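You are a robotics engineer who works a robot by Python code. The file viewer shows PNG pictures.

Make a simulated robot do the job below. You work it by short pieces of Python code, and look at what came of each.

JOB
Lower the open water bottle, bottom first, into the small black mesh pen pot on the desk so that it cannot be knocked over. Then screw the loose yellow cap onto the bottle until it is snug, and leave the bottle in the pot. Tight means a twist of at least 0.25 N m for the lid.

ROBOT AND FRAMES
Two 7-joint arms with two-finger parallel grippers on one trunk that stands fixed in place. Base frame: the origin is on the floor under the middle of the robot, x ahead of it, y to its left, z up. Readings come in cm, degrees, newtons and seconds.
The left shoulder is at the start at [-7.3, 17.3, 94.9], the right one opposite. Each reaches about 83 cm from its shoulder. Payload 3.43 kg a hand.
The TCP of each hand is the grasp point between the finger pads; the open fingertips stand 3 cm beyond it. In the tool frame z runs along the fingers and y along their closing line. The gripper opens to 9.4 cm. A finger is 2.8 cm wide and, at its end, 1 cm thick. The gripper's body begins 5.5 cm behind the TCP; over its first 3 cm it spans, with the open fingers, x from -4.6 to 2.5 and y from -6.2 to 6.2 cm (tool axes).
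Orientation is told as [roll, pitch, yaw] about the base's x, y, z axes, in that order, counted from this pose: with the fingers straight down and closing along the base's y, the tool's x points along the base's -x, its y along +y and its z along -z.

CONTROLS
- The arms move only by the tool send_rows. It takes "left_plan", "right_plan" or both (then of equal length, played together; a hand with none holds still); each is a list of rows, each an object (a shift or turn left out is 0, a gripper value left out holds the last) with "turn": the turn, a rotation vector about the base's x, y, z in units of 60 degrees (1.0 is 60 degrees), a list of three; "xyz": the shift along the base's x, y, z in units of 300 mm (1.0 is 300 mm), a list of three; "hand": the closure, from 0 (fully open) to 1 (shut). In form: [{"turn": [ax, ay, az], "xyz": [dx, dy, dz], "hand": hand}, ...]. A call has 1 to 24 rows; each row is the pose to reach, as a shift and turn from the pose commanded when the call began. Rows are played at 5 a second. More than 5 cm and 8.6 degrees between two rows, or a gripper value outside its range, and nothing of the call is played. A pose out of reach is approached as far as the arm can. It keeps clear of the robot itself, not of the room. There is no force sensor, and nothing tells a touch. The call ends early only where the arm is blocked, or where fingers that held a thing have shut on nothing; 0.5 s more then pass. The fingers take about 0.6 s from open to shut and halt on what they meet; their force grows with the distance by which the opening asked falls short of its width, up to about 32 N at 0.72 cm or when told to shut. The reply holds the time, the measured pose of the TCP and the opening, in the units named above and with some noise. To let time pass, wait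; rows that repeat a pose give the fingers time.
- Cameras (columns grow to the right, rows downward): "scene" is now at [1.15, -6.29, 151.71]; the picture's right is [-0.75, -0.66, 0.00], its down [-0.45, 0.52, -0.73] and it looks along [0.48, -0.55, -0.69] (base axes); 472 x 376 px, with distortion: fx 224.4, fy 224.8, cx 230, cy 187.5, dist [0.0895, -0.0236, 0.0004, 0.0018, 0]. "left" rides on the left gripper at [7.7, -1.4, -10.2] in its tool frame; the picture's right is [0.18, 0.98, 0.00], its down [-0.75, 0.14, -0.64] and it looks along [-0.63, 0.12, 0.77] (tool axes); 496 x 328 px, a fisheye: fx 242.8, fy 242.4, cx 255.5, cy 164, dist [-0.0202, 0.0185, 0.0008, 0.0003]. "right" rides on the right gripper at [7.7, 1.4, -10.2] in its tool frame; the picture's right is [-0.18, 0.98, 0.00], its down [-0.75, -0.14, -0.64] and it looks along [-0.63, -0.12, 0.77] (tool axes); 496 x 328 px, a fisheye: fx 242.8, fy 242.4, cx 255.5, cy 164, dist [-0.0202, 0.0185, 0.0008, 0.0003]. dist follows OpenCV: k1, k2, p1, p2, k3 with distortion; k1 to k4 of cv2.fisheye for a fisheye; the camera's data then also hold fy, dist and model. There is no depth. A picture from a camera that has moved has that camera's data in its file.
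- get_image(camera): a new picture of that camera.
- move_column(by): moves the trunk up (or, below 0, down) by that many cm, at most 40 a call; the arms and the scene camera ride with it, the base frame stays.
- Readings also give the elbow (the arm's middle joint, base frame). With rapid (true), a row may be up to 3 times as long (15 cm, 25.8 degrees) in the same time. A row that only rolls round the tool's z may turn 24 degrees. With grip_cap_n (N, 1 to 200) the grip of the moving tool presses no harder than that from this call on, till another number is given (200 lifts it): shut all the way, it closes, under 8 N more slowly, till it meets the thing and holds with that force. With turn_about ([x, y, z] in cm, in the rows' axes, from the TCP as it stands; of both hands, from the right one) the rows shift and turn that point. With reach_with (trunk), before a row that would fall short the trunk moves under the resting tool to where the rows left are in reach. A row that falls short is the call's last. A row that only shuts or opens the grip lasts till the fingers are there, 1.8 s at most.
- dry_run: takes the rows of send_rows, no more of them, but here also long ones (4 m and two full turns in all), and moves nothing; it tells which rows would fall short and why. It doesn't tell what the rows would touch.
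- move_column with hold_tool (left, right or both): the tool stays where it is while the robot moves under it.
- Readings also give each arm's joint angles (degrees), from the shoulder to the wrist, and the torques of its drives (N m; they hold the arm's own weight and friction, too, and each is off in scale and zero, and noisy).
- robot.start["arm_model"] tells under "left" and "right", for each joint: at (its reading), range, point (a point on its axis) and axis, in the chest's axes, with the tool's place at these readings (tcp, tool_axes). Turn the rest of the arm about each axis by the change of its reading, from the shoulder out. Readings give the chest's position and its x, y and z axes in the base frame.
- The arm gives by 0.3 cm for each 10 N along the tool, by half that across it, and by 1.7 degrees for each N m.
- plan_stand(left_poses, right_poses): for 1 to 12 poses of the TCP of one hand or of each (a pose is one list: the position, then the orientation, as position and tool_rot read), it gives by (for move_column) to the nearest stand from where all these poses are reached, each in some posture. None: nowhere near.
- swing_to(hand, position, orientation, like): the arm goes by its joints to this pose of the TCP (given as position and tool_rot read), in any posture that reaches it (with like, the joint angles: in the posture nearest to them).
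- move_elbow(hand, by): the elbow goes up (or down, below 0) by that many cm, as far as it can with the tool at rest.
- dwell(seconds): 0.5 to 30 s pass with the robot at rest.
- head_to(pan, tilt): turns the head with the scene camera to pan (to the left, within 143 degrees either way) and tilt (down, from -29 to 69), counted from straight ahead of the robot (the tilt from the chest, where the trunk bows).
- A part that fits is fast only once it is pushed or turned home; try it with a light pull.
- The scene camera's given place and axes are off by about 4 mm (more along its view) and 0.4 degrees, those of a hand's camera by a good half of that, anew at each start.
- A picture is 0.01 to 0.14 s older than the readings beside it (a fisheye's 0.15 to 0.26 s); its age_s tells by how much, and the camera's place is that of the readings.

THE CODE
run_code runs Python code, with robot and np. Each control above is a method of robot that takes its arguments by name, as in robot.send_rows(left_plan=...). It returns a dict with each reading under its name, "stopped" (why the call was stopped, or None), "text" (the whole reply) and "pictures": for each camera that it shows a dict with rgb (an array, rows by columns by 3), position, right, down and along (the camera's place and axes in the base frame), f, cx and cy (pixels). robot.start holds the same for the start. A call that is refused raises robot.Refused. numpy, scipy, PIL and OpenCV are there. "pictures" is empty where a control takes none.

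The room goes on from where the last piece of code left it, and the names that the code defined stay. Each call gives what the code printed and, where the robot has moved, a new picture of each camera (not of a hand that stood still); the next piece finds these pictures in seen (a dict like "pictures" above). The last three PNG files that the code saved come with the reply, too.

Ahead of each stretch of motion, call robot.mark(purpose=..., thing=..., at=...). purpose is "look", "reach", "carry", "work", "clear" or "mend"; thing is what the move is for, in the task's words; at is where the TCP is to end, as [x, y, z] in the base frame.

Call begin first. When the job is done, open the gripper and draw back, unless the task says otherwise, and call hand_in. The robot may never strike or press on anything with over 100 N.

Request:
begin()

```text
The code runs in /workdir/runs/start0.
clock: 0.0
left_position: [29.14, -5.87, 116.61]
left_tool_rot: [0.0, 0.0, 0.0]
left_opening: 9.39
left_joint angles: [-55.6, 31.8, -5.3, 42.5, -19.2, 113.8, 42.5]
left_joint torques: [-3.76, -10.81, 1.02, -4.26, -0.07, 0.08, -0.03]
left_elbow: [9.44, 10.66, 122.17]
right_position: [1.26, -43.26, 118.2]
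right_tool_rot: [0.0, 0.1, 0.2]
right_opening: 9.41
right_joint angles: [53.4, -30.1, -8.3, 81.7, -4.9, 105.7, -65.4]
right_joint torques: [0.61, -4.47, 0.53, -5.94, -0.07, 0.01, 0.07]
right_elbow: [-10.01, -18.15, 127.13]
trunk travel left (down, up): [-22.8, 10.8]
chest position: [-10.22, -0.01, 95.44]
chest axes: [[0.9848, 0.0002, -0.1735], [-0.0002, 1.0, 0.0], [0.1735, 0.0, 0.9848]]
head pan, tilt: [-48.9, 43.5]
at 0 s; pictures: scene, right, left
```

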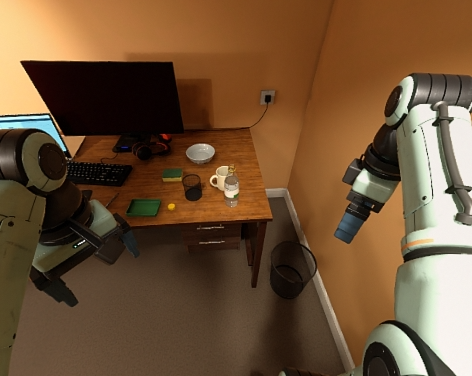

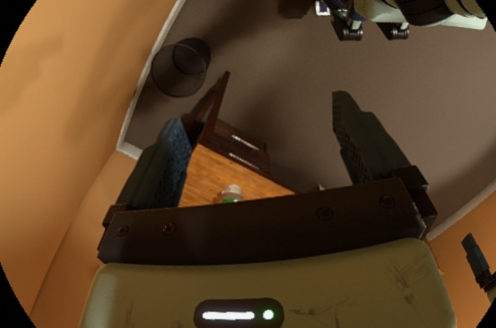

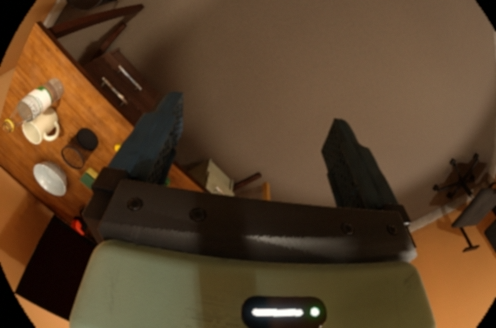

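```python
import cv2, json
from PIL import Image
S=robot.start
print(S.keys())
for k,v in S['pictures'].items():
    print(k,{a:(b if a!='rgb' else b.shape) for a,b in v.items()})
print(S['arm_model'])
def zoom(p,box,s,name):
    im=p['rgb'] if isinstance(p,dict) else p
    x0,y0,x1,y1=box
    c=cv2.resize(np.ascontiguousarray(im[y0:y1,x0:x1]),None,fx=s,fy=s,interpolation=cv2.INTER_CUBIC)
    Image.fromarray(c).save(name)
zoom(S['pictures']['scene'],(110,120,290,250),6,'a.png')
zoom(S['pictures']['left'],(0,60,160,240),6,'b.png')
zoom(S['pictures']['scene'],(0,0,472,376),2.5,'c.png')
```

```text
dict_keys(['stopped', 'text', 'clock', 'left_position', 'left_tool_rot', 'left_opening', 'left_joint angles', 'left_joint torques', 'left_elbow', 'right_position', 'right_tool_rot', 'right_opening', 'right_joint angles', 'right_joint torques', 'right_elbow', 'trunk travel left (down, up)', 'chest position', 'chest axes', 'head pan, tilt', 'pictures', 'arm_model'])
scene {'position': array([  1.15,  -6.29, 151.71]), 'right': array([-0.7534, -0.6575,  0.    ]), 'down': array([-0.4526,  0.5186, -0.7254]), 'along': array([ 0.477 , -0.5465, -0.6883]), 'f': 224.4, 'cx': 230.0, 'cy': 187.5, 'fy': 224.8, 'dist': array([ 0.0895, -0.0236,  0.0004,  0.0018,  0.    ]), 'model': 'radial', 'age_s': 0.038, 'rgb': (376, 472, 3)}
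right {'position': array([ -6.29, -41.64, 128.37]), 'right': array([ 1.831e-01,  9.831e-01, -4.000e-04]), 'down': array([ 0.7531, -0.1401,  0.6429]), 'along': array([ 0.6319, -0.118 , -0.7659]), 'f': 242.8, 'cx': 255.5, 'cy': 164.0, 'fy': 242.4, 'dist': array([-0.0202,  0.0185,  0.0008,  0.0003]), 'model': 'fisheye', 'age_s': 0.168, 'rgb': (328, 496, 3)}
left {'position': array([ 21.44,  -7.28, 126.75]), 'right': array([-1.844e-01,  9.829e-01,  6.000e-04]), 'down': array([0.7544, 0.1411, 0.6411]), 'along': array([ 0.6301,  0.1186, -0.7674]), 'f': 242.8, 'cx': 255.5, 'cy': 164.0, 'fy': 242.4, 'dist': array([-0.0202,  0.0185,  0.0008,  0.0003]), 'model': 'fisheye', 'age_s': 0.194, 'rgb': (328, 496, 3)}
{'left': {'at': [-55.56, 31.85, -5.31, 42.46, -19.25, 113.8, 42.48], 'range': [[-129.0, 129.0], [-84.0, 118.0], [-147.0, 147.0], [2.0, 147.0], [-164.0, 164.0], [-115.0, 115.0], [-172.0, 172.0]], 'point': [[3.0, 11.92, -14.85], [3.0, 17.34, 0.0], [5.89, 16.21, 9.16], [14.59, 10.76, 29.57], [19.51, 6.66, 37.46], [31.55, -5.84, 47.88], [32.76, -5.84, 40.99]], 'axis': [[0.0, 0.3429, 0.9394], [0.8248, 0.5312, -0.1939], [-0.2984, 0.1176, -0.9472], [0.7768, 0.6065, -0.1695], [-0.5945, 0.6175, -0.515], [0.6649, 0.7377, 0.117], [-0.1738, 0.0005, 0.9848]], 'slides': [False, False, False, False, False, False, False], 'tcp': [35.11, -5.85, 27.69], 'tool_axes': [[-0.9848, -0.0004, -0.1738], [-0.0003, 1.0, -0.0005], [0.1738, -0.0005, -0.9848]]}, 'right': {'at': [53.36, -30.08, -8.28, 81.7, -4.87, 105.69, -65.37], 'range': [[-129.0, 129.0], [-84.0, 118.0], [-147.0, 147.0], [2.0, 147.0], [-164.0, 164.0], [-115.0, 115.0], [-172.0, 172.0]], 'point': [[3.0, -11.92, -14.85], [3.0, -17.34, 0.0], [0.11, -16.56, 9.2], [-5.24, -17.91, 31.37], [-3.18, -25.5, 37.8], [3.87, -43.21, 44.6], [5.09, -43.21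, 37.71]], 'axis': [[0.0, 0.3429, -0.9394], [0.8024, 0.5606, 0.2046], [-0.2991, 0.081, 0.9508], [0.8684, 0.4361, 0.236], [0.3482, -0.8751, 0.336], [0.8953, 0.4168, 0.1577], [0.1735, -0.0001, -0.9848]], 'slides': [False, False, False, False, False, False, False], 'tcp': [7.43, -43.22, 24.41], 'tool_axes': [[-0.9848, -0.0001, -0.1735], [-0.0001, 1.0, -0.0001], [0.1735, -0.0001, -0.9848]]}}
at 0 s; pictures: a.png, b.png, c.png
```

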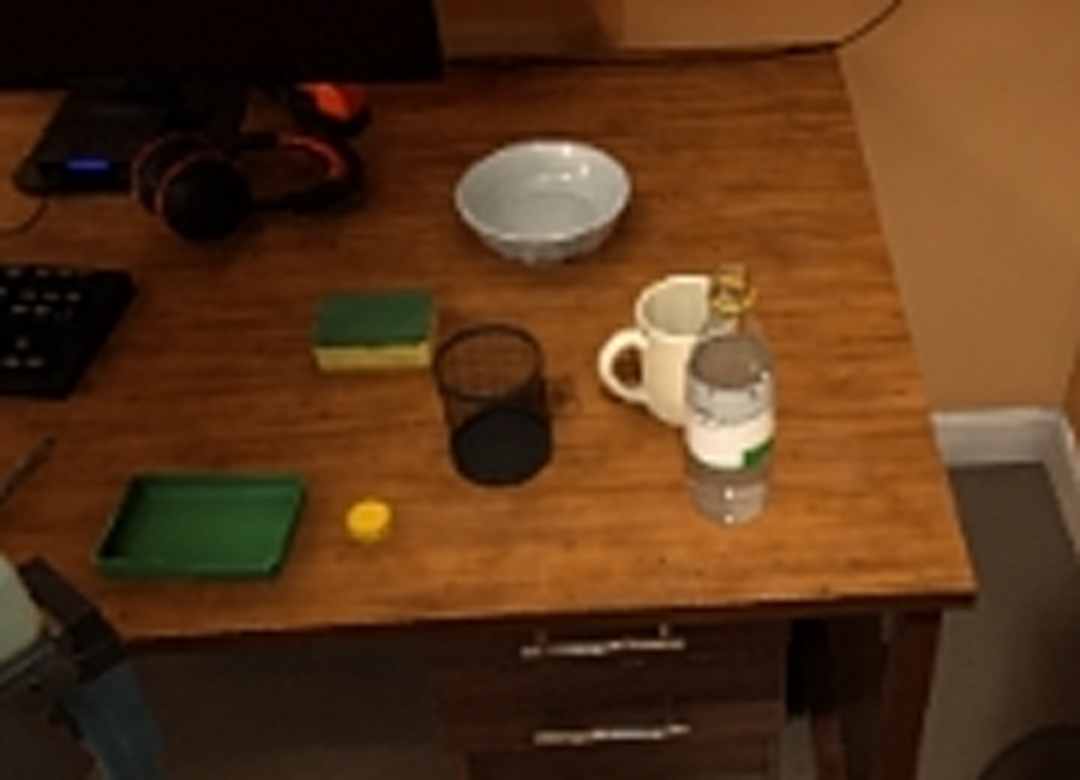

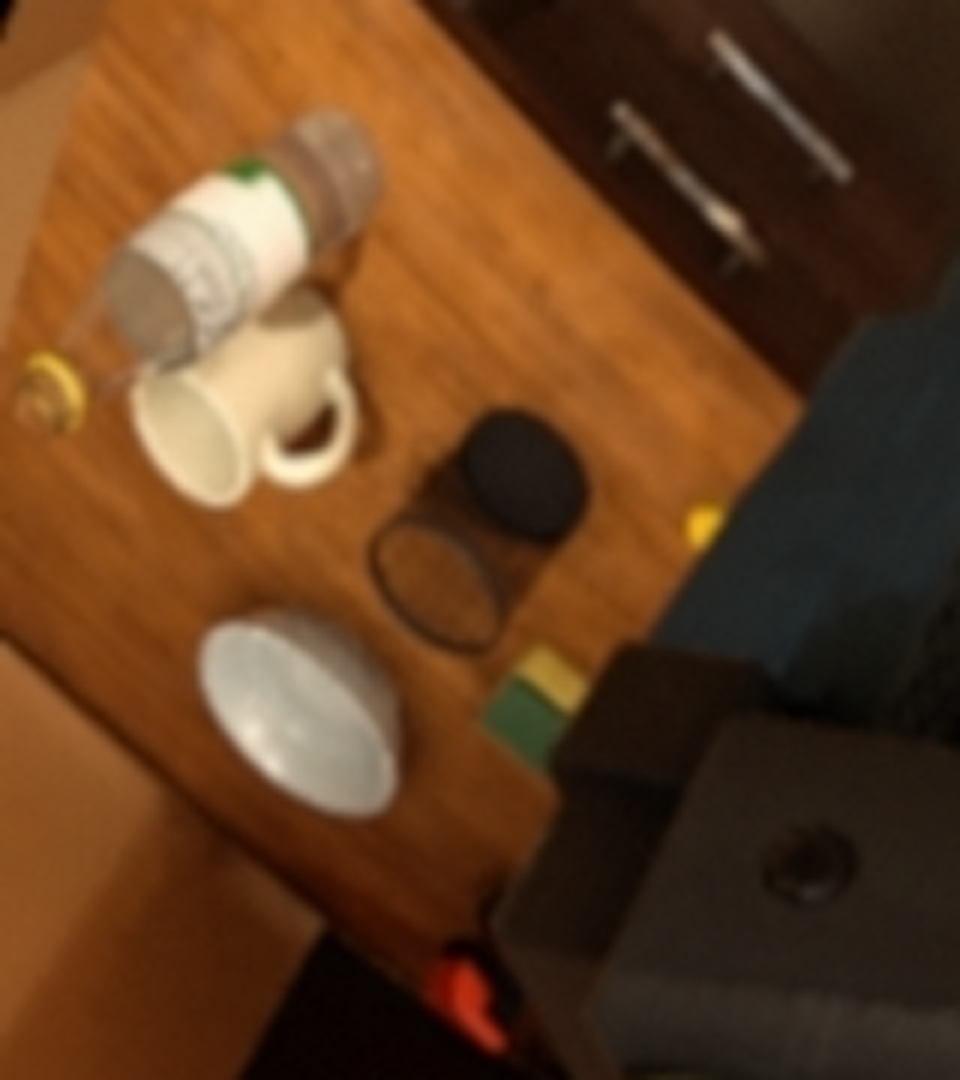

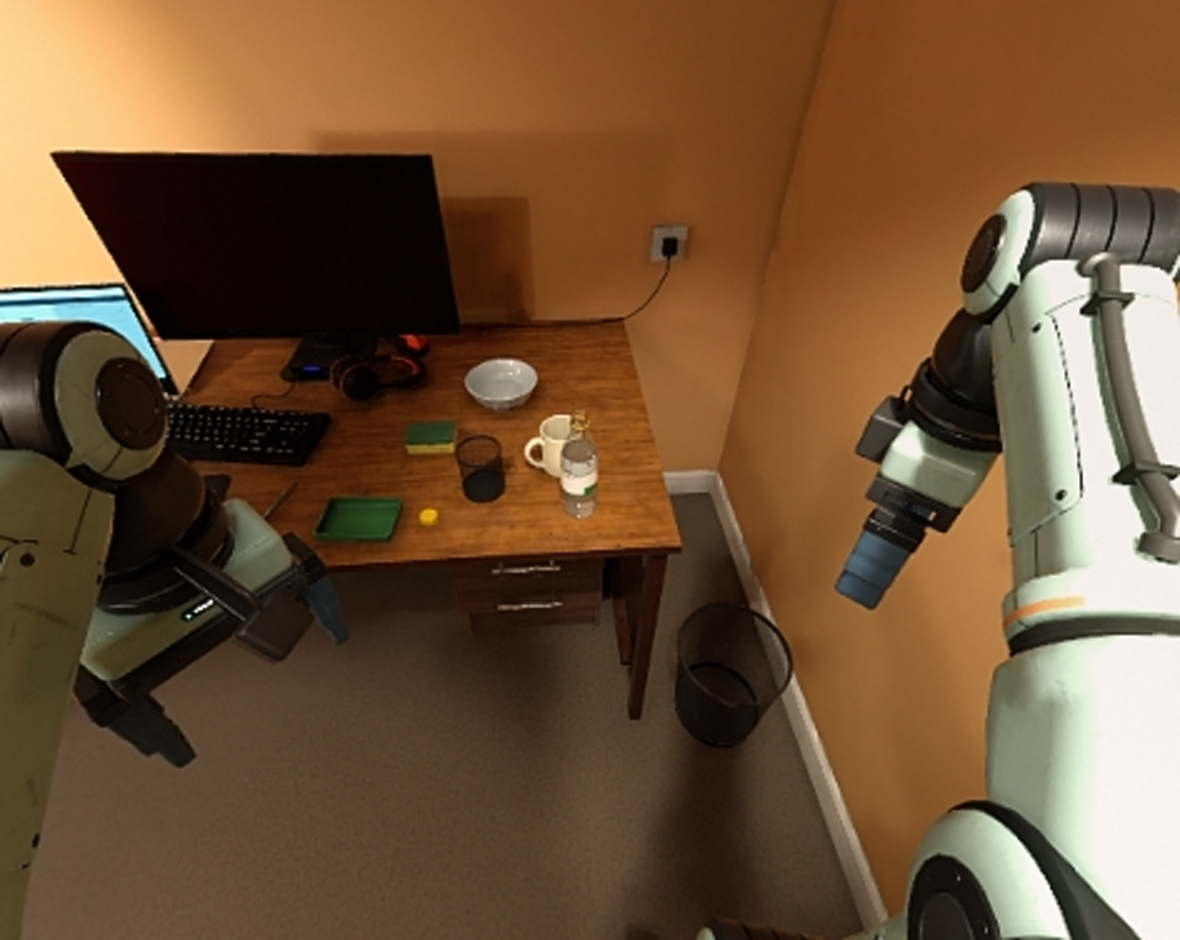

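```python
from scipy.spatial.transform import Rotation as Rot
from scipy.optimize import least_squares
np.set_printoptions(precision=3,suppress=True)
def KD(p):
    return np.array([[p['f'],0,p['cx']],[0,p['fy'],p['cy']],[0,0,1.]]),np.array(p['dist'],float)
def RM(p): return np.array([p['right'],p['down'],p['along']]).T
def ray(p,uv):
    K,D=KD(p); q=np.array(uv,float).reshape(1,1,2)
    n=(cv2.fisheye.undistortPoints(q,K,D) if p['model']=='fisheye' else cv2.undistortPoints(q,K,D)).ravel()
    d=RM(p)@np.array([n[0],n[1],1]); return np.array(p['position'],float),d/np.linalg.norm(d)
def proj(p,P):
    K,D=KD(p); P=np.atleast_2d(np.array(P,float)); c=(P-p['position'])@RM(p)
    if p['model']=='fisheye':
        r=np.hypot(c[:,0],c[:,1]); th=np.arctan2(r,c[:,2]); td=th*(1+D[0]*th**2+D[1]*th**4+D[2]*th**6+D[3]*th**8)
        s=td/np.maximum(r,1e-9)
        return np.stack([K[0,0]*c[:,0]*s+K[0,2],K[1,1]*c[:,1]*s+K[1,2]],1)
    return cv2.projectPoints(c.reshape(-1,1,3),np.zeros(3),np.zeros(3),K,D)[0].reshape(-1,2)
def tri(obs):
    A=np.zeros((3,3));b=np.zeros(3);rs=[]
    for p,uv in obs:
        o,d=ray(p,uv);M=np.eye(3)-np.outer(d,d);A+=M;b+=M@o;rs.append((o,M))
    X=np.linalg.solve(A,b); return X,[round(float(np.linalg.norm(M@(X-o))),2) for o,M in rs]
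def onz(p,uv,z):
    o,d=ray(p,uv); return o+d*(z-o[2])/d[2]
sc=S['pictures']['scene'];lf=S['pictures']['left'];rt=S['pictures']['right']
def uz(box,s): return lambda x,y:(box[0]+(x+.5)/s-.5,box[1]+(y+.5)/s-.5)
A=uz((110,120),6);B=uz((0,60),6)
for n,a,b in [('cap',(369,516),(703,527)),('potbot',(501,445),(524,475)),('potrim',(489,361),(437,583)),('mouth',(731,277),(38,408)),('ring',(731,295),(53,392)),('botbot',(730,492),(332,165)),('mugrim',(680,305),(190,433)),('bowl',(543,190),(298,718)),('sponge',(375,316),(530,720))]:
    print(n,*tri([(sc,A(*a)),(lf,B(*b))]))
print('corner',tri([(sc,A(975,594)),(lf,(37,22))]))
```

```text
cap [ 63.067 -38.857  78.374] [0.56, 0.56]
potbot [ 64.256 -52.048  74.897] [0.52, 0.52]
potrim [ 65.153 -52.884  82.852] [0.49, 0.49]
mouth [ 47.522 -60.663  95.461] [0.45, 0.45]
ring [ 46.927 -59.856  94.878] [0.3, 0.3]
botbot [ 46.306 -59.135  76.355] [0.44, 0.44]
mugrim [ 56.465 -65.236  85.164] [0.71, 0.71]
bowl [ 84.781 -76.519  77.487] [0.51, 0.51]
sponge [ 76.247 -51.217  81.601] [1.23, 1.23]
corner (array([ 27.66 , -64.453,  74.535]), [0.41, 0.41])
at 0 s; pictures: none, as the robot has not moved
```

```python
R0=np.diag([-1.,1,-1])
def rpy2R(r): return Rot.from_euler('xyz',r,degrees=True).as_matrix()@R0
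def R2rpy(R): return Rot.from_matrix(R@R0.T).as_euler('xyz',degrees=True)
def toolR(az,el,roll=0):
    # z points along azimuth az, 'el' degrees below horizontal; x (camera) upward when roll=0
    a,e=np.radians([az,el]); z=np.array([np.cos(a)*np.cos(e),np.sin(a)*np.cos(e),-np.sin(e)])
    x=np.array([np.cos(a)*np.sin(e),np.sin(a)*np.sin(e),np.cos(e)]); y=np.cross(z,x)
    return np.array([x,y,z]).T@Rot.from_euler('z',roll,degrees=True).as_matrix()
def pose(p,R): return [float(v) for v in list(p)+list(R2rpy(R))]
def ps(**k):
    try:
        r=robot.plan_stand(**k); return r['text']
    except robot.Refused as e: return 'REF '+str(e)
print('R cap down',ps(right_poses=[[64,-39.5,78,0,0,0]]))
print('R top down',ps(right_poses=[[64,-52,97,0,0,0]]))
print('L cap down',ps(left_poses=[[64,-39.5,78,0,0,0]]))
print('L top down',ps(left_poses=[[64,-52,97,0,0,0]]))
print('L side pot',ps(left_poses=[pose([64,-52,88],toolR(-50,5))]))
print('L side bottle',ps(left_poses=[pose([46.5,-59.5,88],toolR(-65,5))]))
print('R side pot',ps(right_poses=[pose([64,-52,88],toolR(-30,10))]))
print('R side bottle',ps(right_poses=[pose([46.5,-59.5,88],toolR(-40,10))]))
```

```text
R cap down by: None
R top down by: None
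L cap down by: None
L top down by: None
L side pot by: None
L side bottle by: None
R side pot by: 10.0
R side bottle by: 0.0
at 0 s; pictures: scene
```

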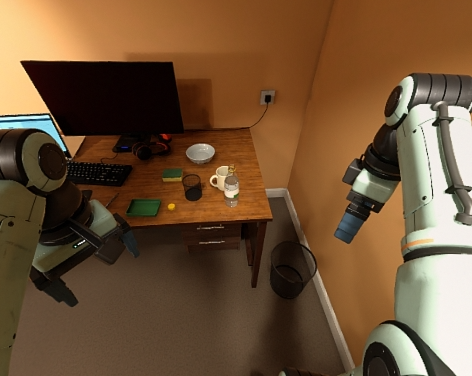

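```python
import time
t=time.time()
for nm,p in [('cap',[64,-39.5,78]),('top',[64,-52,97]),('pot',[64,-52,88])]:
    az=np.degrees(np.arctan2(p[1]+17.3,p[0]+5))
    print(nm,round(az),[(el,ps(right_poses=[pose(p,toolR(az,el))])) for el in (0,15,30,45,60,75)])
for x in (40,50,55,60,65,70,75,80,85,90):
    print(x,[(z,ps(right_poses=[pose([x,-17.3,z],toolR(0,0))])) for z in (80,95,110)])
print(time.time()-t)
```

```text
code4:6: UserWarning: Gimbal lock detected. Setting third angle to zero since it is not possible to uniquely determine all angles.
  print(nm,round(az),[(el,ps(right_poses=[pose(p,toolR(az,el))])) for el in (0,15,30,45,60,75)])
cap -18 [(0, 'by: -20.0'), (15, 'by: 10.0'), (30, 'by: 10.0'), (45, 'by: 10.0'), (60, 'by: None'), (75, 'by: None')]
top -27 [(0, 'by: 10.0'), (15, 'by: 10.0'), (30, 'by: 10.0'), (45, 'by: None'), (60, 'by: None'), (75, 'by: None')]
pot -27 [(0, 'by: 10.0'), (15, 'by: 10.0'), (30, 'by: 10.0'), (45, 'by: None'), (60, 'by: None'), (75, 'by: None')]
code4:8: UserWarning: Gimbal lock detected. Setting third angle to zero since it is not possible to uniquely determine all angles.
  print(x,[(z,ps(right_poses=[pose([x,-17.3,z],toolR(0,0))])) for z in (80,95,110)])
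40 [(80, 'by: 0.0'), (95, 'by: 0.0'), (110, 'by: 0.0')]
50 [(80, 'by: 0.0'), (95, 'by: 0.0'), (110, 'by: 0.0')]
55 [(80, 'by: 0.0'), (95, 'by: 0.0'), (110, 'by: 0.0')]
60 [(80, 'by: 0.0'), (95, 'by: 0.0'), (110, 'by: 0.0')]
65 [(80, 'by: -20.0'), (95, 'by: 10.0'), (110, 'by: 10.0')]
70 [(80, 'by: -20.0'), (95, 'by: 10.0'), (110, 'by: 10.0')]
75 [(80, 'by: None'), (95, 'by: 10.0'), (110, 'by: 10.0')]
80 [(80, 'by: None'), (95, 'by: None'), (110, 'by: None')]
85 [(80, 'by: None'), (95, 'by: None'), (110, 'by: None')]
90 [(80, 'by: None'), (95, 'by: None'), (110, 'by: None')]
4.821134328842163
at 0 s; pictures: scene
```

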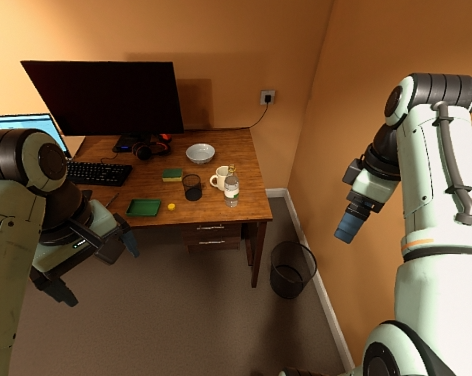

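```python
import warnings; warnings.filterwarnings('ignore')
AM=S['arm_model']
def rod(a,t):
    K=np.array([[0,-a[2],a[1]],[a[2],0,-a[0]],[-a[1],a[0],0]]); return np.eye(3)+np.sin(t)*K+(1-np.cos(t))*K@K
def chest(r): return np.array(r['chest position'],float),np.array(r['chest axes'],float).T
AMn={h:dict(at=np.array(m['at']),rng=np.array(m['range']),pt=np.array(m['point']),ax=np.array(m['axis'])/np.linalg.norm(m['axis'],axis=1)[:,None],tcp=np.array(m['tcp']),R=np.array(m['tool_axes']).T) for h,m in AM.items()}
def fk(h,q,ch):
    m=AMn[h];R=np.eye(3);t=np.zeros(3);pts=[]
    for i in range(7):
        pts.append(R@m['pt'][i]+t)
        Ri=rod(m['ax'][i],np.radians(q[i]-m['at'][i])); ti=m['pt'][i]-Ri@m['pt'][i]
        t=R@ti+t;R=R@Ri
    return ch[0]+ch[1]@(R@m['tcp']+t), ch[1]@R@m['R'], ch[0]+np.array(pts)@ch[1].T
def ik(h,p,R,ch,q0,w=0.002,mar=2):
    m=AMn[h];lo=m['rng'][:,0]+mar;hi=m['rng'][:,1]-mar
    q0=np.clip(np.array(q0,float),lo+.01,hi-.01)
    def f(q):
        P,Q,_=fk(h,q,ch); return np.r_[P-p,20*Rot.from_matrix(Q@R.T).as_rotvec(),w*(q-q0)]
    s=least_squares(f,q0,bounds=(lo,hi),max_nfev=60); return s.x,np.linalg.norm(s.fun[:6])
ch0=chest(S)
for h in ('left','right'):
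    print(fk(h,S[h+'_joint angles'],ch0))
q0=S['right_joint angles']
for x in (55,60,65,70,75):
    for z in (80,95,110):
        q,e=ik('right',np.array([x,-17.3,z]),toolR(0,0),ch0,[0,-60,0,40,0,0,0]);print(x,z,q.round(0),round(e,2))
print(robot.dry_run(right_plan=[{'xyz':list((np.array([64,-52,90])-S['right_position'])/30),'turn':list(Rot.from_matrix(toolR(-27,15,180)@R0.T).as_rotvec(degrees=True)/60)}])['text'])
print(robot.dry_run(right_plan=[{'xyz':list((np.array([64,-52,97])-S['right_position'])/30)}])['text'])
```

```text
(array([ 29.118,  -5.866, 116.646]), array([[-1.   ,  0.   ,  0.   ],
       [ 0.   ,  1.   , -0.001],
       [-0.   , -0.001, -1.   ]]), array([[ -9.844,  11.911,  80.295],
       [ -7.269,  17.331,  94.92 ],
       [ -2.84 ,  16.206, 103.443],
       [  9.255,  10.768, 122.046],
       [ 15.465,   6.667, 128.966],
       [ 29.121,  -5.837, 137.146],
       [ 29.115,  -5.844, 130.151]]))
(array([  1.304, -43.23 , 118.199]), array([[-1.   ,  0.   , -0.001],
       [ 0.   ,  1.   , -0.   ],
       [ 0.001, -0.   , -1.   ]]), array([[ -9.84 , -11.929,  80.295],
       [ -7.262, -17.349,  94.919],
       [ -8.511, -16.565, 104.481],
       [ -9.934, -17.907, 127.243],
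       [ -6.796, -25.497, 133.22 ],
       [  1.312, -43.212, 138.7  ],
       [  1.315, -43.215, 131.703]]))
55 80 [ 33.  59.  40. 103. -17. -66. 134.] 0.0
55 95 [ 28.  35.  41. 109.   0. -57. 137.] 0.0
55 110 [ 14.  15.  30. 102.  17. -38. 137.] 0.0
60 80 [ 31.  64.  43.  89. 162.  57. -48.] 0.01
60 95 [ 28.  43.  46.  96.   0. -50. 130.] 0.0
60 110 [ 19.  26.  40.  89.  21. -35. 124.] 0.0
65 80 [ 24.  68.  41.  74. -18. -49. 135.] 0.01
65 95 [ 26.  52.  50.  81.   0. -42. 122.] 0.0
65 110 [ 17.  36.  44.  74.  25. -30. 110.] 0.0
70 80 [ 17.  75.  40.  53. -21. -37. 140.] 0.01
70 95 [ 16.  57.  42.  62.   0. -32. 125.] 0.02
70 110 [ 10.  47.  44.  53.  34. -22.  94.] 0.0
75 80 [  3.  87.  13.  13. -22. -19. 168.] 1.1
75 95 [ 10.  74.  66.  30.   0. -15.  97.] 0.01
75 110 [ -3.  64.  50.  13.  79. -12.  32.] 1.14
every row is in reach
right hand would fall short: row 1 (row 1: joint 6 at its end (1 is at the shoulder); short by 28.7 cm and 0.0 degrees; no clear posture reaches the last pose from here; with reach_with the robot looks for a place from which the rows are in reach)
at 0 s; pictures: scene
```

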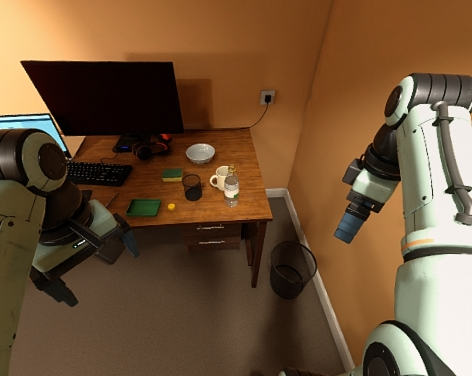

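```python
def avg(cam,n=6):
    rs=[robot.get_image(camera=cam) for _ in range(n)]
    ps_=[r['pictures'][cam] for r in rs]
    p=dict(ps_[-1]); p['rgb']=np.mean([q['rgb'] for q in ps_],0).round().astype(np.uint8)
    for k in ('position','right','down','along'): p[k]=np.mean([q[k] for q in ps_],0)
    p['rd']={k:v for k,v in rs[-1].items() if k!='pictures'}
    return p
V={}
for c in ('scene','left','right'): V[c+'0']=avg(c)
print(V['scene0']['rd'])
robot.mark(purpose='reach',thing='water bottle',at=[46.5,-59.5,88])
r=robot.move_column(by=10.0); print(r['text'])
for c in ('scene','left','right'): V[c+'1']=avg(c)
```

```text
{'stopped': None, 'text': 'taken', 'taken': ''}
clock: 1.9
left_position: [28.85, -5.81, 126.53]
left_tool_rot: [0.0, -0.1, 0.1]
left_opening: 9.39
left_joint angles: [-53.3, 25.6, -1.2, 59.6, -16.2, 107.2, 48.2]
left_joint torques: [-2.43, -9.04, 1.23, -4.6, -0.22, 0.12, -0.07]
left_elbow: [9.97, 13.97, 135.17]
right_position: [0.97, -43.21, 128.21]
right_tool_rot: [0.0, -0.2, -0.1]
right_opening: 9.41
right_joint angles: [29.9, -34.0, -14.1, 85.0, -20.1, 109.2, -53.5]
right_joint torques: [1.74, 0.04, 3.09, -5.39, 0.08, 0.01, 0.12]
right_elbow: [-13.81, -20.58, 135.56]
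trunk travel left (down, up): [-32.8, 0.8]
chest position: [-5.93, -0.08, 105.57]
chest axes: [[0.9967, 0.0, -0.0809], [0.0, 1.0, 0.0002], [0.0809, -0.0002, 0.9967]]
head pan, tilt: [-48.9, 43.5]
at 2 s; pictures: scene, right, left
```

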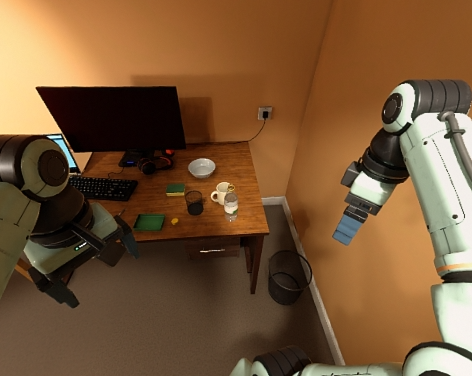

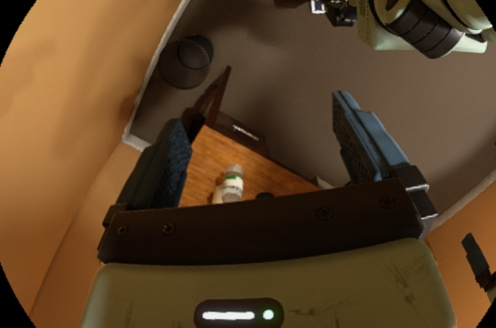

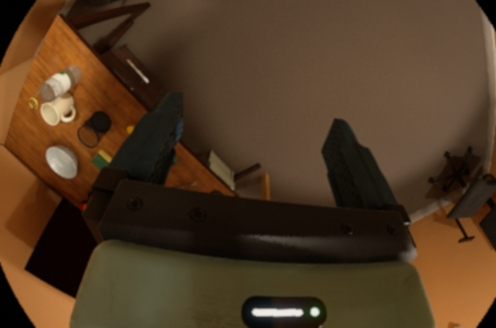

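```python
ch1=chest(r); last=r
for k,v in V.items(): print(k,v['position'],v['along'])
zoom(V['scene0'],(155,155,255,230),12,'a.png')
zoom(V['scene1'],(155,170,255,245),12,'b.png')
zoom(V['left1'],(20,55,140,175),9,'c.png')
```

```text
scene0 [  1.15  -6.29 151.71] [ 0.477 -0.546 -0.688]
left0 [ 21.44  -7.28 126.75] [ 0.63   0.119 -0.767]
right0 [ -6.29 -41.64 128.37] [ 0.632 -0.118 -0.766]
scene1 [  0.66  -6.32 162.25] [ 0.478 -0.547 -0.687]
left1 [ 21.12  -7.35 136.84] [ 0.633  0.118 -0.765]
right1 [ -6.74 -41.75 138.23] [ 0.632 -0.119 -0.765]
at 2 s; pictures: a.png, b.png, c.png
```

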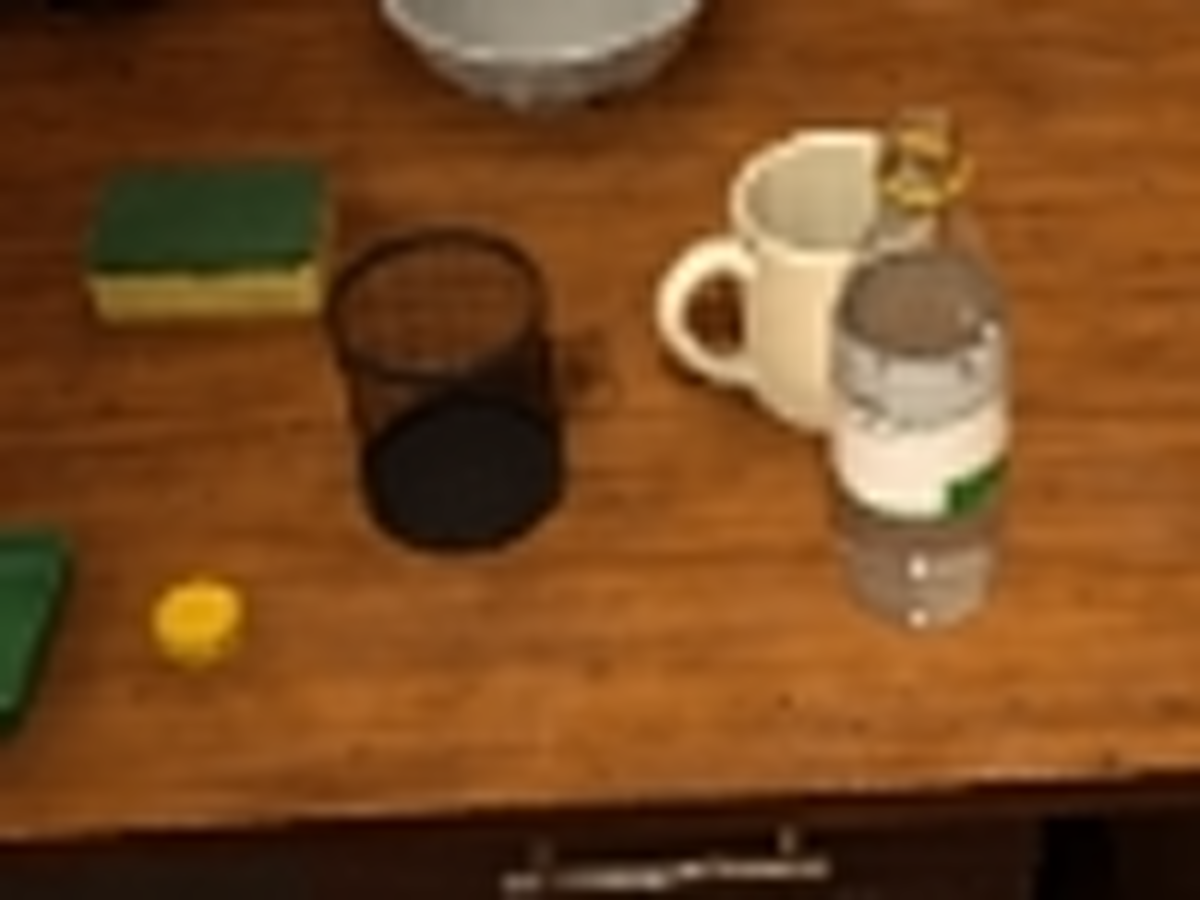

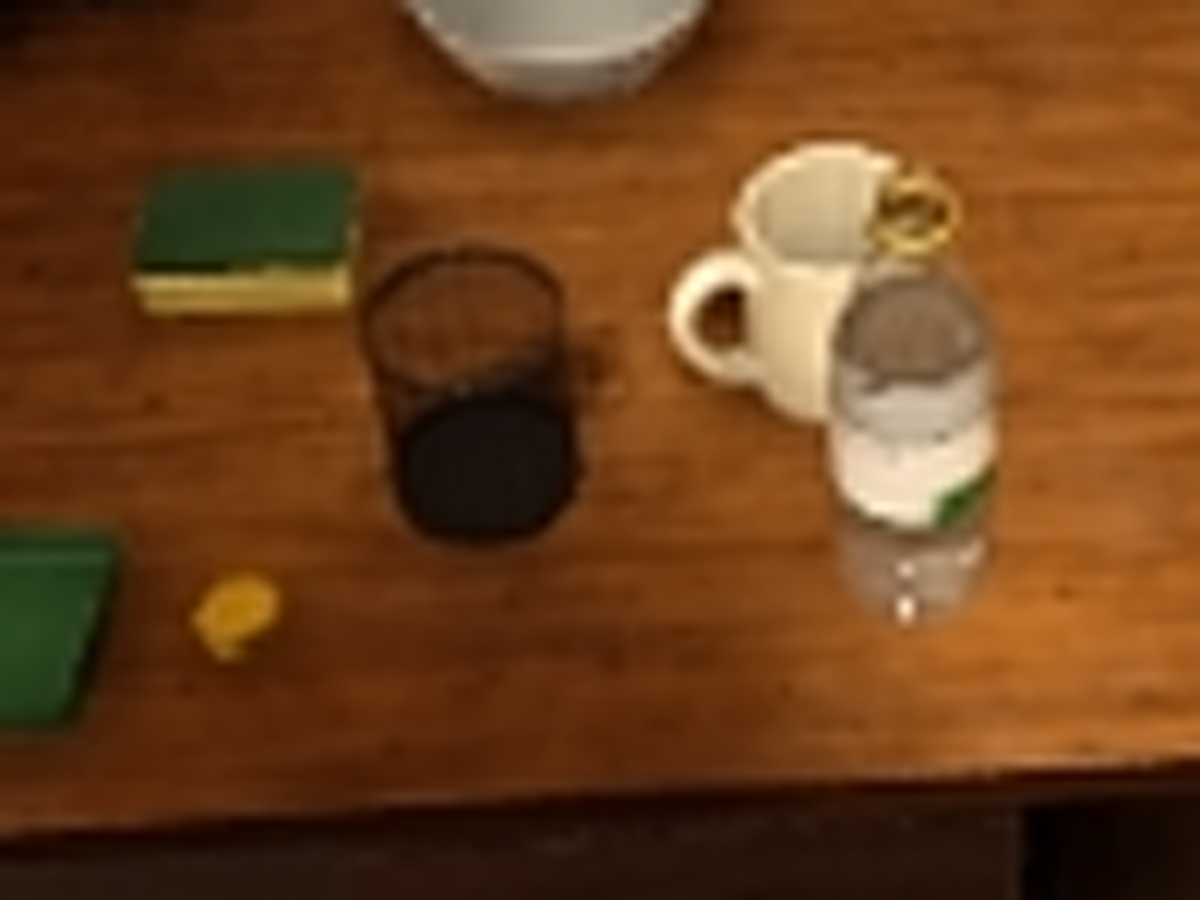

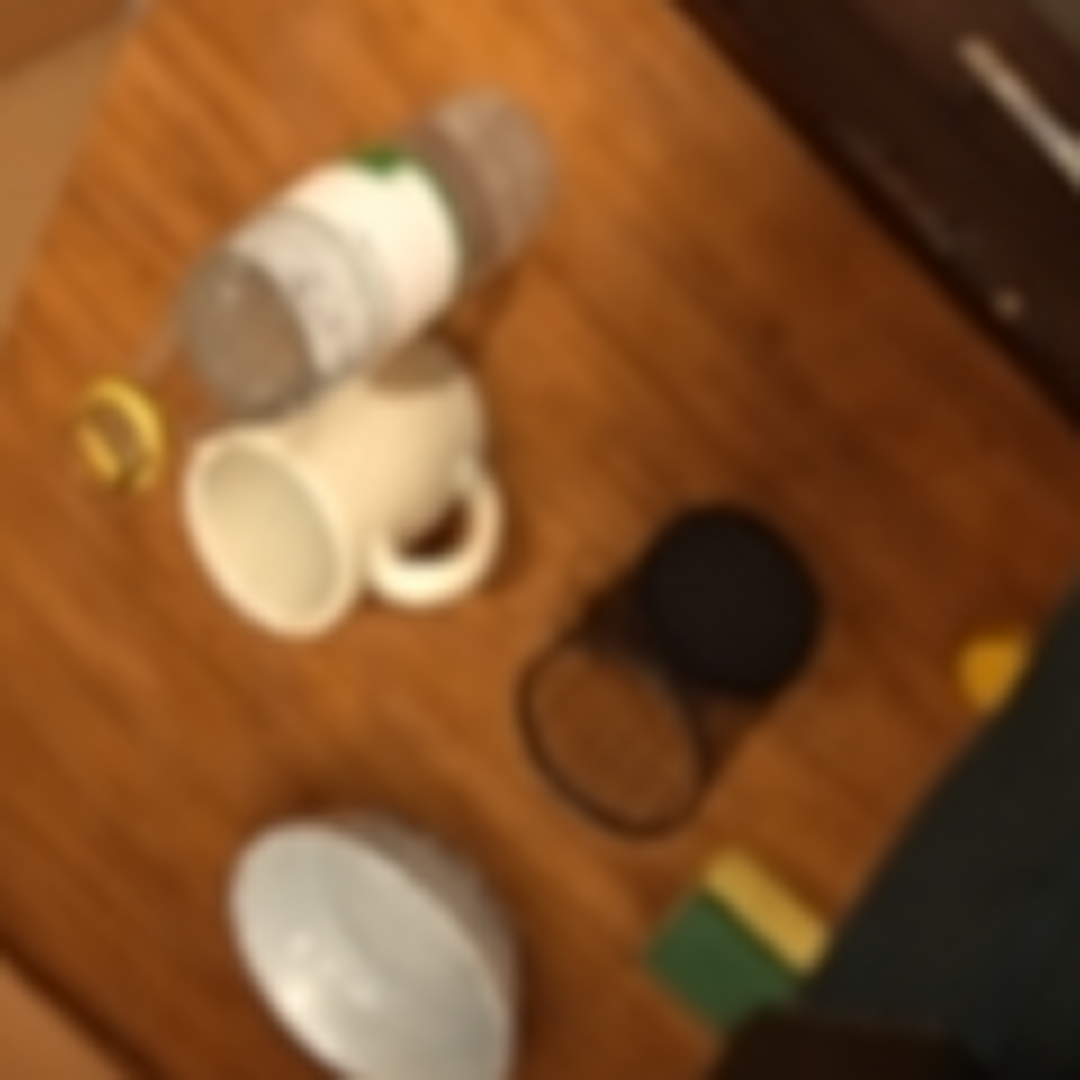

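```python
A0=uz((155,155),12);A1=uz((155,170),12);L1=uz((20,55),9)
OBS={'cap':[('scene0',A0(198,618)),('scene1',A1(238,613)),('left0',B(706,528))],
'potbot':[('scene0',A0(463,472)),('scene1',A1(487,467)),('left0',B(524,475)),('left1',L1(730,600))],
'potrim':[('scene0',A0(436,305)),('scene1',A1(463,320)),('left0',B(437,583)),('left1',L1(616,736))],
'ring':[('scene0',A0(922,168)),('scene1',A1(915,212)),('left0',B(52,394)),('left1',L1(119,436))],
'mugrim':[('scene1',A1(828,208)),('left0',B(190,433)),('left1',L1(271,530))],
'water':[('scene0',A0(920,303)),('scene1',A1(913,328)),('left0',B(150,305)),('left1',L1(245,333))],
}
for n,o in OBS.items(): print(n,*tri([(V[k],uv) for k,uv in o]))
for uv in [(288,200),(318,290),(345,365)]: print('wall',onz(sc,uv,0))
for uv in [(272,219),(135,226),(249,128)]: print('desk',onz(sc,uv,75))
print('monitor corner',tri([(V['scene0'],(183,133)),(V['scene1'],(186,148))]))
zoom(V['right1'],(170,50,330,220),6,'a.png')
q=np.array([-20,50,20,90,0,-30,130.])
for nm,p,az,el in [('pre',[37,-51.5,92],-40,15),('grasp',[46.6,-59.6,88],-40,15),('lift',[46.6,-59.6,100],-40,15),('over',[64.5,-52.3,100],-27,15),('in',[64.5,-52.3,88],-27,15),('cap',[63,-39.5,78],-18,30),('top+',[63,-52.3,97.5],5,30),('top0',[63,-51.3,97.5],-27,30),('top-',[63.5,-50.5,97.5],-60,30),('top+',[63,-52.3,97],8,5),('top0',[63,-51.3,97],-27,5),('top-',[63.5,-50.5,97],-62,5)]:
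    q,e=ik('right',np.array(p),toolR(az,el),ch1,q); print(nm,q.round(0),round(e,2),fk('right',q,ch1)[2][3].round(0))
```

```text
cap [ 64.533 -39.535  76.86 ] [0.28, 0.41, 0.69]
potbot [ 63.228 -51.387  76.109] [0.48, 0.47, 0.6, 0.6]
potrim [ 63.942 -51.942  84.095] [0.5, 0.46, 0.54, 0.58]
ring [ 46.539 -59.55   95.449] [0.34, 0.39, 0.43, 0.58]
mugrim [ 56.451 -66.016  84.631] [0.79, 0.46, 0.58]
water [ 46.273 -59.26   89.638] [0.47, 0.57, 0.66, 0.67]
wall [  55.045 -149.297    0.   ]
wall [ -0.344 -91.493   0.   ]
wall [-26.541 -65.186   0.   ]
desk [ 27.756 -64.263  75.   ]
desk [ 68.817 -23.783  75.   ]
desk [  83.282 -120.076   75.   ]
monitor corner (array([101.579, -78.937,  82.118]), [0.29, 0.29])
pre [ 37.  27.  -5. 128.  -1. -66. 170.] 0.0 [ 13. -37. 126.]
grasp [ 39.  43.  -3.  96.  -1. -50. 170.] 0.0 [ 17. -39. 118.]
lift [ 36.  26.  -3. 100.   4. -38. 166.] 0.0 [ 13. -36. 126.]
over [ 22.  46.  -5.  65.   8. -19. 160.] 0.0 [ 22. -34. 119.]
in [ 27.  60.  -1.  59.   1. -28. 165.] 0.0 [ 24. -35. 111.]
cap [ 20.  63.  -4.  71.   5. -26. 161.] 0.0 [ 26. -31. 110.]
top+ [ 44.  55.  31.  41.  12.  30. 116.] 0.0 [ 19. -40. 112.]
top0 [ 13.  45. -20.  64.  40.  -1. 139.] 0.0 [ 23. -31. 120.]
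top- [ 16.  57.   5.  43.  91. -48.  89.] 0.0 [ 26. -29. 114.]
top+ [46. 59. 21. 47. 84. 39. 52.] 0.0 [ 19. -41. 110.]
top0 [ 62.  80.  82.  71. 162.  36. -78.] 2.17 [ 15. -44. 100.]
top- [ 38.  90.  97.  50. 162.  71. -97.] 0.0 [ 24. -34.  98.]
at 2 s; pictures: a.png
```

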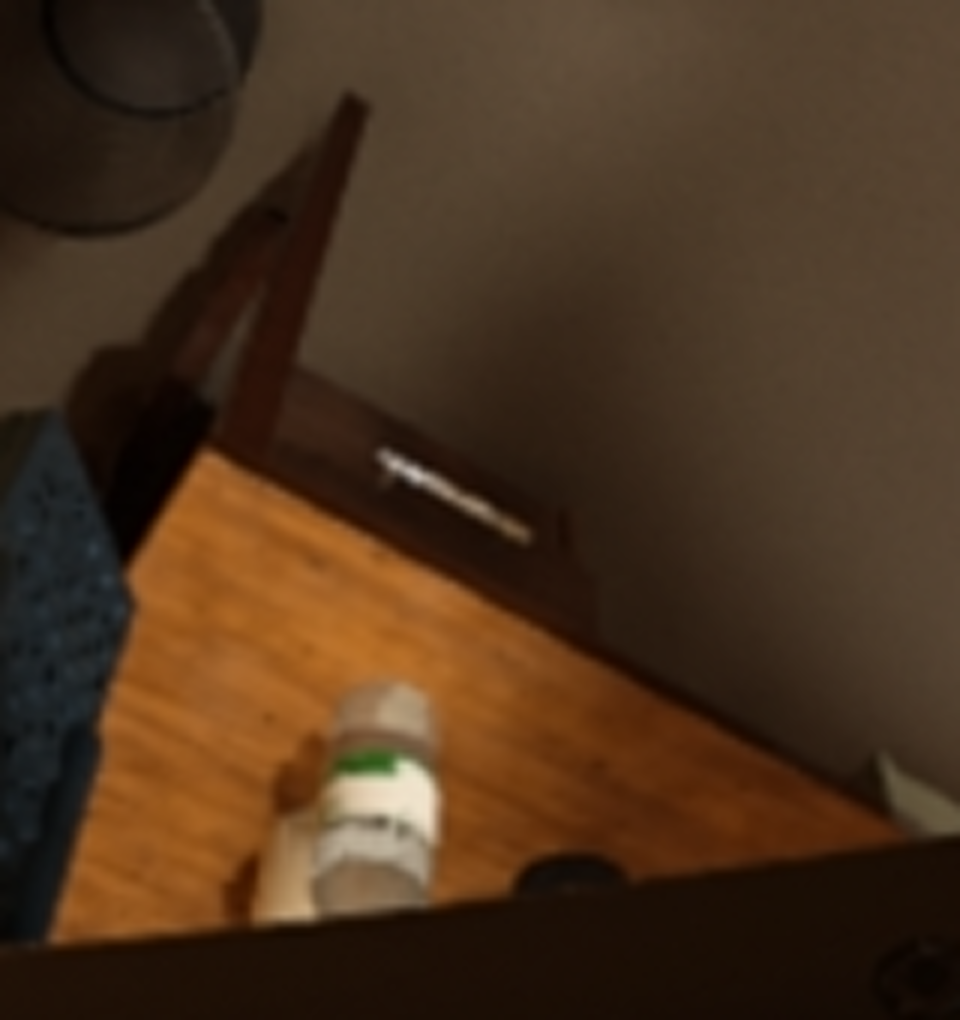

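```python
def ik3(p,R,ch,q0,q3):
    def f(q):
        P,Q,_=fk('right',q,ch); return np.r_[P-p,20*Rot.from_matrix(Q@R.T).as_rotvec(),0.05*(q[2]-q3)]
    s=least_squares(f,np.array(q0,float),max_nfev=80); return s.x,np.linalg.norm(s.fun[:6])
top=np.array([64,-52,96.])
for el in (30,10):
  for q3 in (20,45,70,90):
    print('el',el,'q3',q3)
    q=np.array([40,60,q3,60,0,-50,170-q3.__float__()])
    for az in (-62,-45,-27,-10,8):
        R=toolR(az,el); p=top-R@np.array([-0.8,0,2.0])
        q,e=ik3(p,R,ch1,q,q3); print('  ',az,q.round(0),round(e,2),fk('right',q,ch1)[2][3].round(0))
```

```text
el 30 q3 20
   -62 [ 20.  59.  20.  40.  80. -55.  87.] 0.0 [ 26. -31. 113.]
   -45 [ 28.  49.  20.  59.  74. -37.  89.] 0.0 [ 22. -34. 117.]
   -27 [ 34.  45.  20.  64.  75. -16.  79.] 0.0 [ 20. -37. 118.]
   -10 [ 39.  46.  20.  59.  10.   9. 134.] 0.0 [ 19. -39. 117.]
   8 [ 41.  54.  20.  39.  27.  36. 107.] 0.0 [ 20. -39. 113.]
el 30 q3 45
   -62 [ 28.  63.  45.  40.  60. -62.  84.] 0.0 [ 25. -33. 110.]
   -45 [ 38.  55.  45.  59.  60. -47.  83.] 0.0 [ 21. -37. 114.]
   -27 [ 46.  50.  45.  64.  67. -27.  69.] 0.0 [ 18. -40. 115.]
   -10 [ 50.  51.  45.  59. 123. -13.   5.] 0.0 [ 17. -41. 114.]
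   8 [ 48.  58.  45.  39. 176. -34. -60.] 0.0 [ 19. -41. 111.]
el 30 q3 70
   -62 [ 32.  70.  70.  40.  40. -69.  77.] 0.0 [ 25. -34. 108.]
   -45 [ 45.  64.  70.  59.  45. -57.  73.] 0.0 [ 21. -39. 109.]
   -27 [ 54.  61.  70.  64.  57. -38.  58.] 0.0 [ 17. -42. 110.]
   -10 [ 57.  60.  70.  59.  92. -25.  16.] 0.0 [ 16. -43. 110.]
   8 [ 53.  64.  70.  39. 142. -37. -47.] 0.0 [ 18. -42. 108.]
el 30 q3 90
   -62 [ 34.  77.  90.  40.  22. -73.  71.] 0.0 [ 25. -33. 105.]
   -45 [ 47.  74.  90.  59.  32. -64.  63.] 0.0 [ 21. -40. 105.]
   -27 [ 56.  72.  90.  64.  46. -48.  47.] 0.0 [ 17. -43. 105.]
   -10 [ 59.  71.  90.  59.  75. -36.  13.] 0.0 [ 16. -44. 106.]
   8 [ 54.  71.  90.  39. 118. -43. -40.] 0.0 [ 18. -42. 106.]
el 10 q3 20
   -62 [ 22.  61.  20.  52.  47. -63. 114.] 0.0 [ 26. -31. 111.]
   -45 [ 30.  52.  20.  70.  31. -50. 127.] 0.0 [ 22. -35. 115.]
   -27 [ 38.  47.  20.  75.   4. -35. 146.] 0.0 [ 19. -38. 117.]
   -10 [ 44.  48.  20.  70. -44. -26. 186.] 0.0 [ 18. -40. 116.]
   8 [  47.   55.   20.   51. -101.  -36.  236.] 0.0 [ 18. -41. 112.]
el 10 q3 45
   -62 [ 32.  66.  45.  52.  31. -69. 105.] 0.0 [ 25. -34. 108.]
   -45 [ 42.  58.  45.  70.  23. -56. 113.] 0.0 [ 21. -39. 111.]
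   -27 [ 51.  54.  45.  75.   6. -36. 124.] 0.0 [ 17. -42. 113.]
   -10 [ 56.  54.  45.  70. -38. -18. 161.] 0.0 [ 15. -43. 112.]
   8 [  56.   60.   45.   51. -127.  -27.  244.] 0.0 [ 16. -44. 109.]
el 10 q3 70
   -62 [ 38.  75.  70.  52.  12. -73.  94.] 0.0 [ 24. -35. 104.]
   -45 [ 51.  70.  70.  70.  11. -60.  96.] 0.0 [ 19. -41. 105.]
   -27 [ 60.  66.  70.  75.   8. -38.  98.] 0.0 [ 15. -44. 107.]
   -10 [ 64.  65.  70.  70.  -4. -12. 106.] 0.0 [ 13. -46. 107.]
   8 [62. 68. 70. 51. 10. 21. 87.] 0.0 [ 14. -45. 105.]
el 10 q3 90
   -62 [ 39.  84.  90.  52.  -5. -74.  84.] 0.0 [ 24. -35. 100.]
   -45 [ 53.  82.  90.  70.   0. -61.  80.] 0.0 [ 19. -41. 100.]
   -27 [ 62.  80.  90.  75.   8. -40.  74.] 0.0 [ 14. -44. 100.]
   -10 [ 67.  78.  90.  70.  33. -16.  49.] 0.0 [ 12. -46. 101.]
   8 [ 63.  77.  90.  51. -33.  23. 112.] 0.0 [ 14. -45. 102.]
at 2 s; pictures: none, as the robot has not moved
```

```python
ppre=np.array([36.5,-51,97]);Rpre=toolR(-40,20)
qpre,e=ik3(ppre,Rpre,ch1,[70,60,70,110,0,-60,100],65);print(qpre,e)
qa=np.array(last['right_joint angles'])
for s in np.linspace(0,1,11):
    P,Q,J=fk('right',qa+(qpre-qa)*s,ch1);print(round(s,1),P.round(0),Q[:,2].round(2),J[3].round(0))
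```

```text
[ 93.497  28.873  65.    130.331  12.908 -55.579 134.454] 1.9694252491992292e-11
0.0 [  1. -43. 128.] [ 0.  0. -1.] [-14. -21. 136.]
0.1 [ 10. -46. 125.] [ 0.06 -0.12 -0.99] [-10. -21. 137.]
0.2 [ 18. -48. 121.] [ 0.15 -0.2  -0.97] [ -7. -23. 137.]
0.3 [ 25. -49. 116.] [ 0.26 -0.22 -0.94] [ -3. -24. 137.]
0.4 [ 31. -49. 111.] [ 0.39 -0.22 -0.9 ] [ -0. -27. 136.]
0.5 [ 35. -49. 106.] [ 0.51 -0.21 -0.83] [  2. -29. 135.]
0.6 [ 38. -48. 102.] [ 0.62 -0.22 -0.75] [  3. -32. 134.]
0.7 [ 40. -48.  99.] [ 0.71 -0.26 -0.65] [  4. -35. 132.]
0.8 [ 40. -49.  97.] [ 0.77 -0.34 -0.55] [  4. -38. 130.]
0.9 [ 39. -50.  97.] [ 0.77 -0.46 -0.44] [  3. -41. 127.]
1.0 [ 36. -51.  97.] [ 0.72 -0.6  -0.34] [  1. -43. 125.]
at 2 s; pictures: none, as the robot has not moved
```

```python
ppre=np.array([35.5,-50.3,100]);Rpre=toolR(-40,20)
qpre,e=ik3(ppre,Rpre,ch1,qpre,75);print(qpre,e)
for s in np.linspace(0,1,6):
    P,Q,J=fk('right',qa+(qpre-qa)*s,ch1);print(round(s,1),P.round(0),J[3].round(0))
robot.mark(purpose='reach',thing='water bottle',at=[46.6,-59.6,88])
r=robot.swing_to(hand='right',position=list(ppre),orientation=list(R2rpy(Rpre)),like=list(qpre));print(r['text']);last=r
V['right2']=avg('right');V['right2']['rd']=last;V['scene2']=avg('scene')
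zoom(V['right2'],(0,0,496,328),2.5,'a.png')
```

```text
[102.545  23.979  75.    132.895  16.586 -52.603 134.408] 5.764086673739596e-14
0.0 [  1. -43. 128.] [-14. -21. 136.]
0.2 [ 18. -47. 121.] [ -7. -22. 137.]
0.4 [ 30. -48. 111.] [ -1. -26. 137.]
0.6 [ 38. -47. 103.] [  2. -31. 134.]
0.8 [ 39. -47.  99.] [  2. -36. 131.]
1.0 [ 35. -50. 100.] [ -1. -41. 128.]
clock: 6.1
left_position: [29.14, -5.86, 126.59]
left_tool_rot: [0.0, 0.0, 0.1]
left_opening: 9.39
left_joint angles: [-53.3, 25.6, -1.2, 59.7, -16.2, 107.2, 48.2]
left_joint torques: [-2.66, -9.7, 1.29, -4.55, -0.08, 0.08, -0.01]
left_elbow: [10.2, 13.96, 135.16]
right_position: [35.47, -50.46, 99.98]
right_tool_rot: [-0.2, 69.9, 139.5]
right_opening: 9.41
right_joint angles: [103.0, 23.6, 74.7, 133.2, 15.9, -52.4, 135.5]
right_joint torques: [-1.34, -9.17, 4.7, -3.92, -0.63, -0.77, 0.09]
right_elbow: [-0.32, -40.84, 128.07]
trunk travel left (down, up): [-32.8, 0.8]
chest position: [-5.69, 0.11, 105.71]
chest axes: [[0.9966, 0.0, -0.082], [0.0, 1.0, -0.0002], [0.082, 0.0002, 0.9966]]
head pan, tilt: [-48.9, 43.5]
at 6 s; pictures: scene, right, a.png
```

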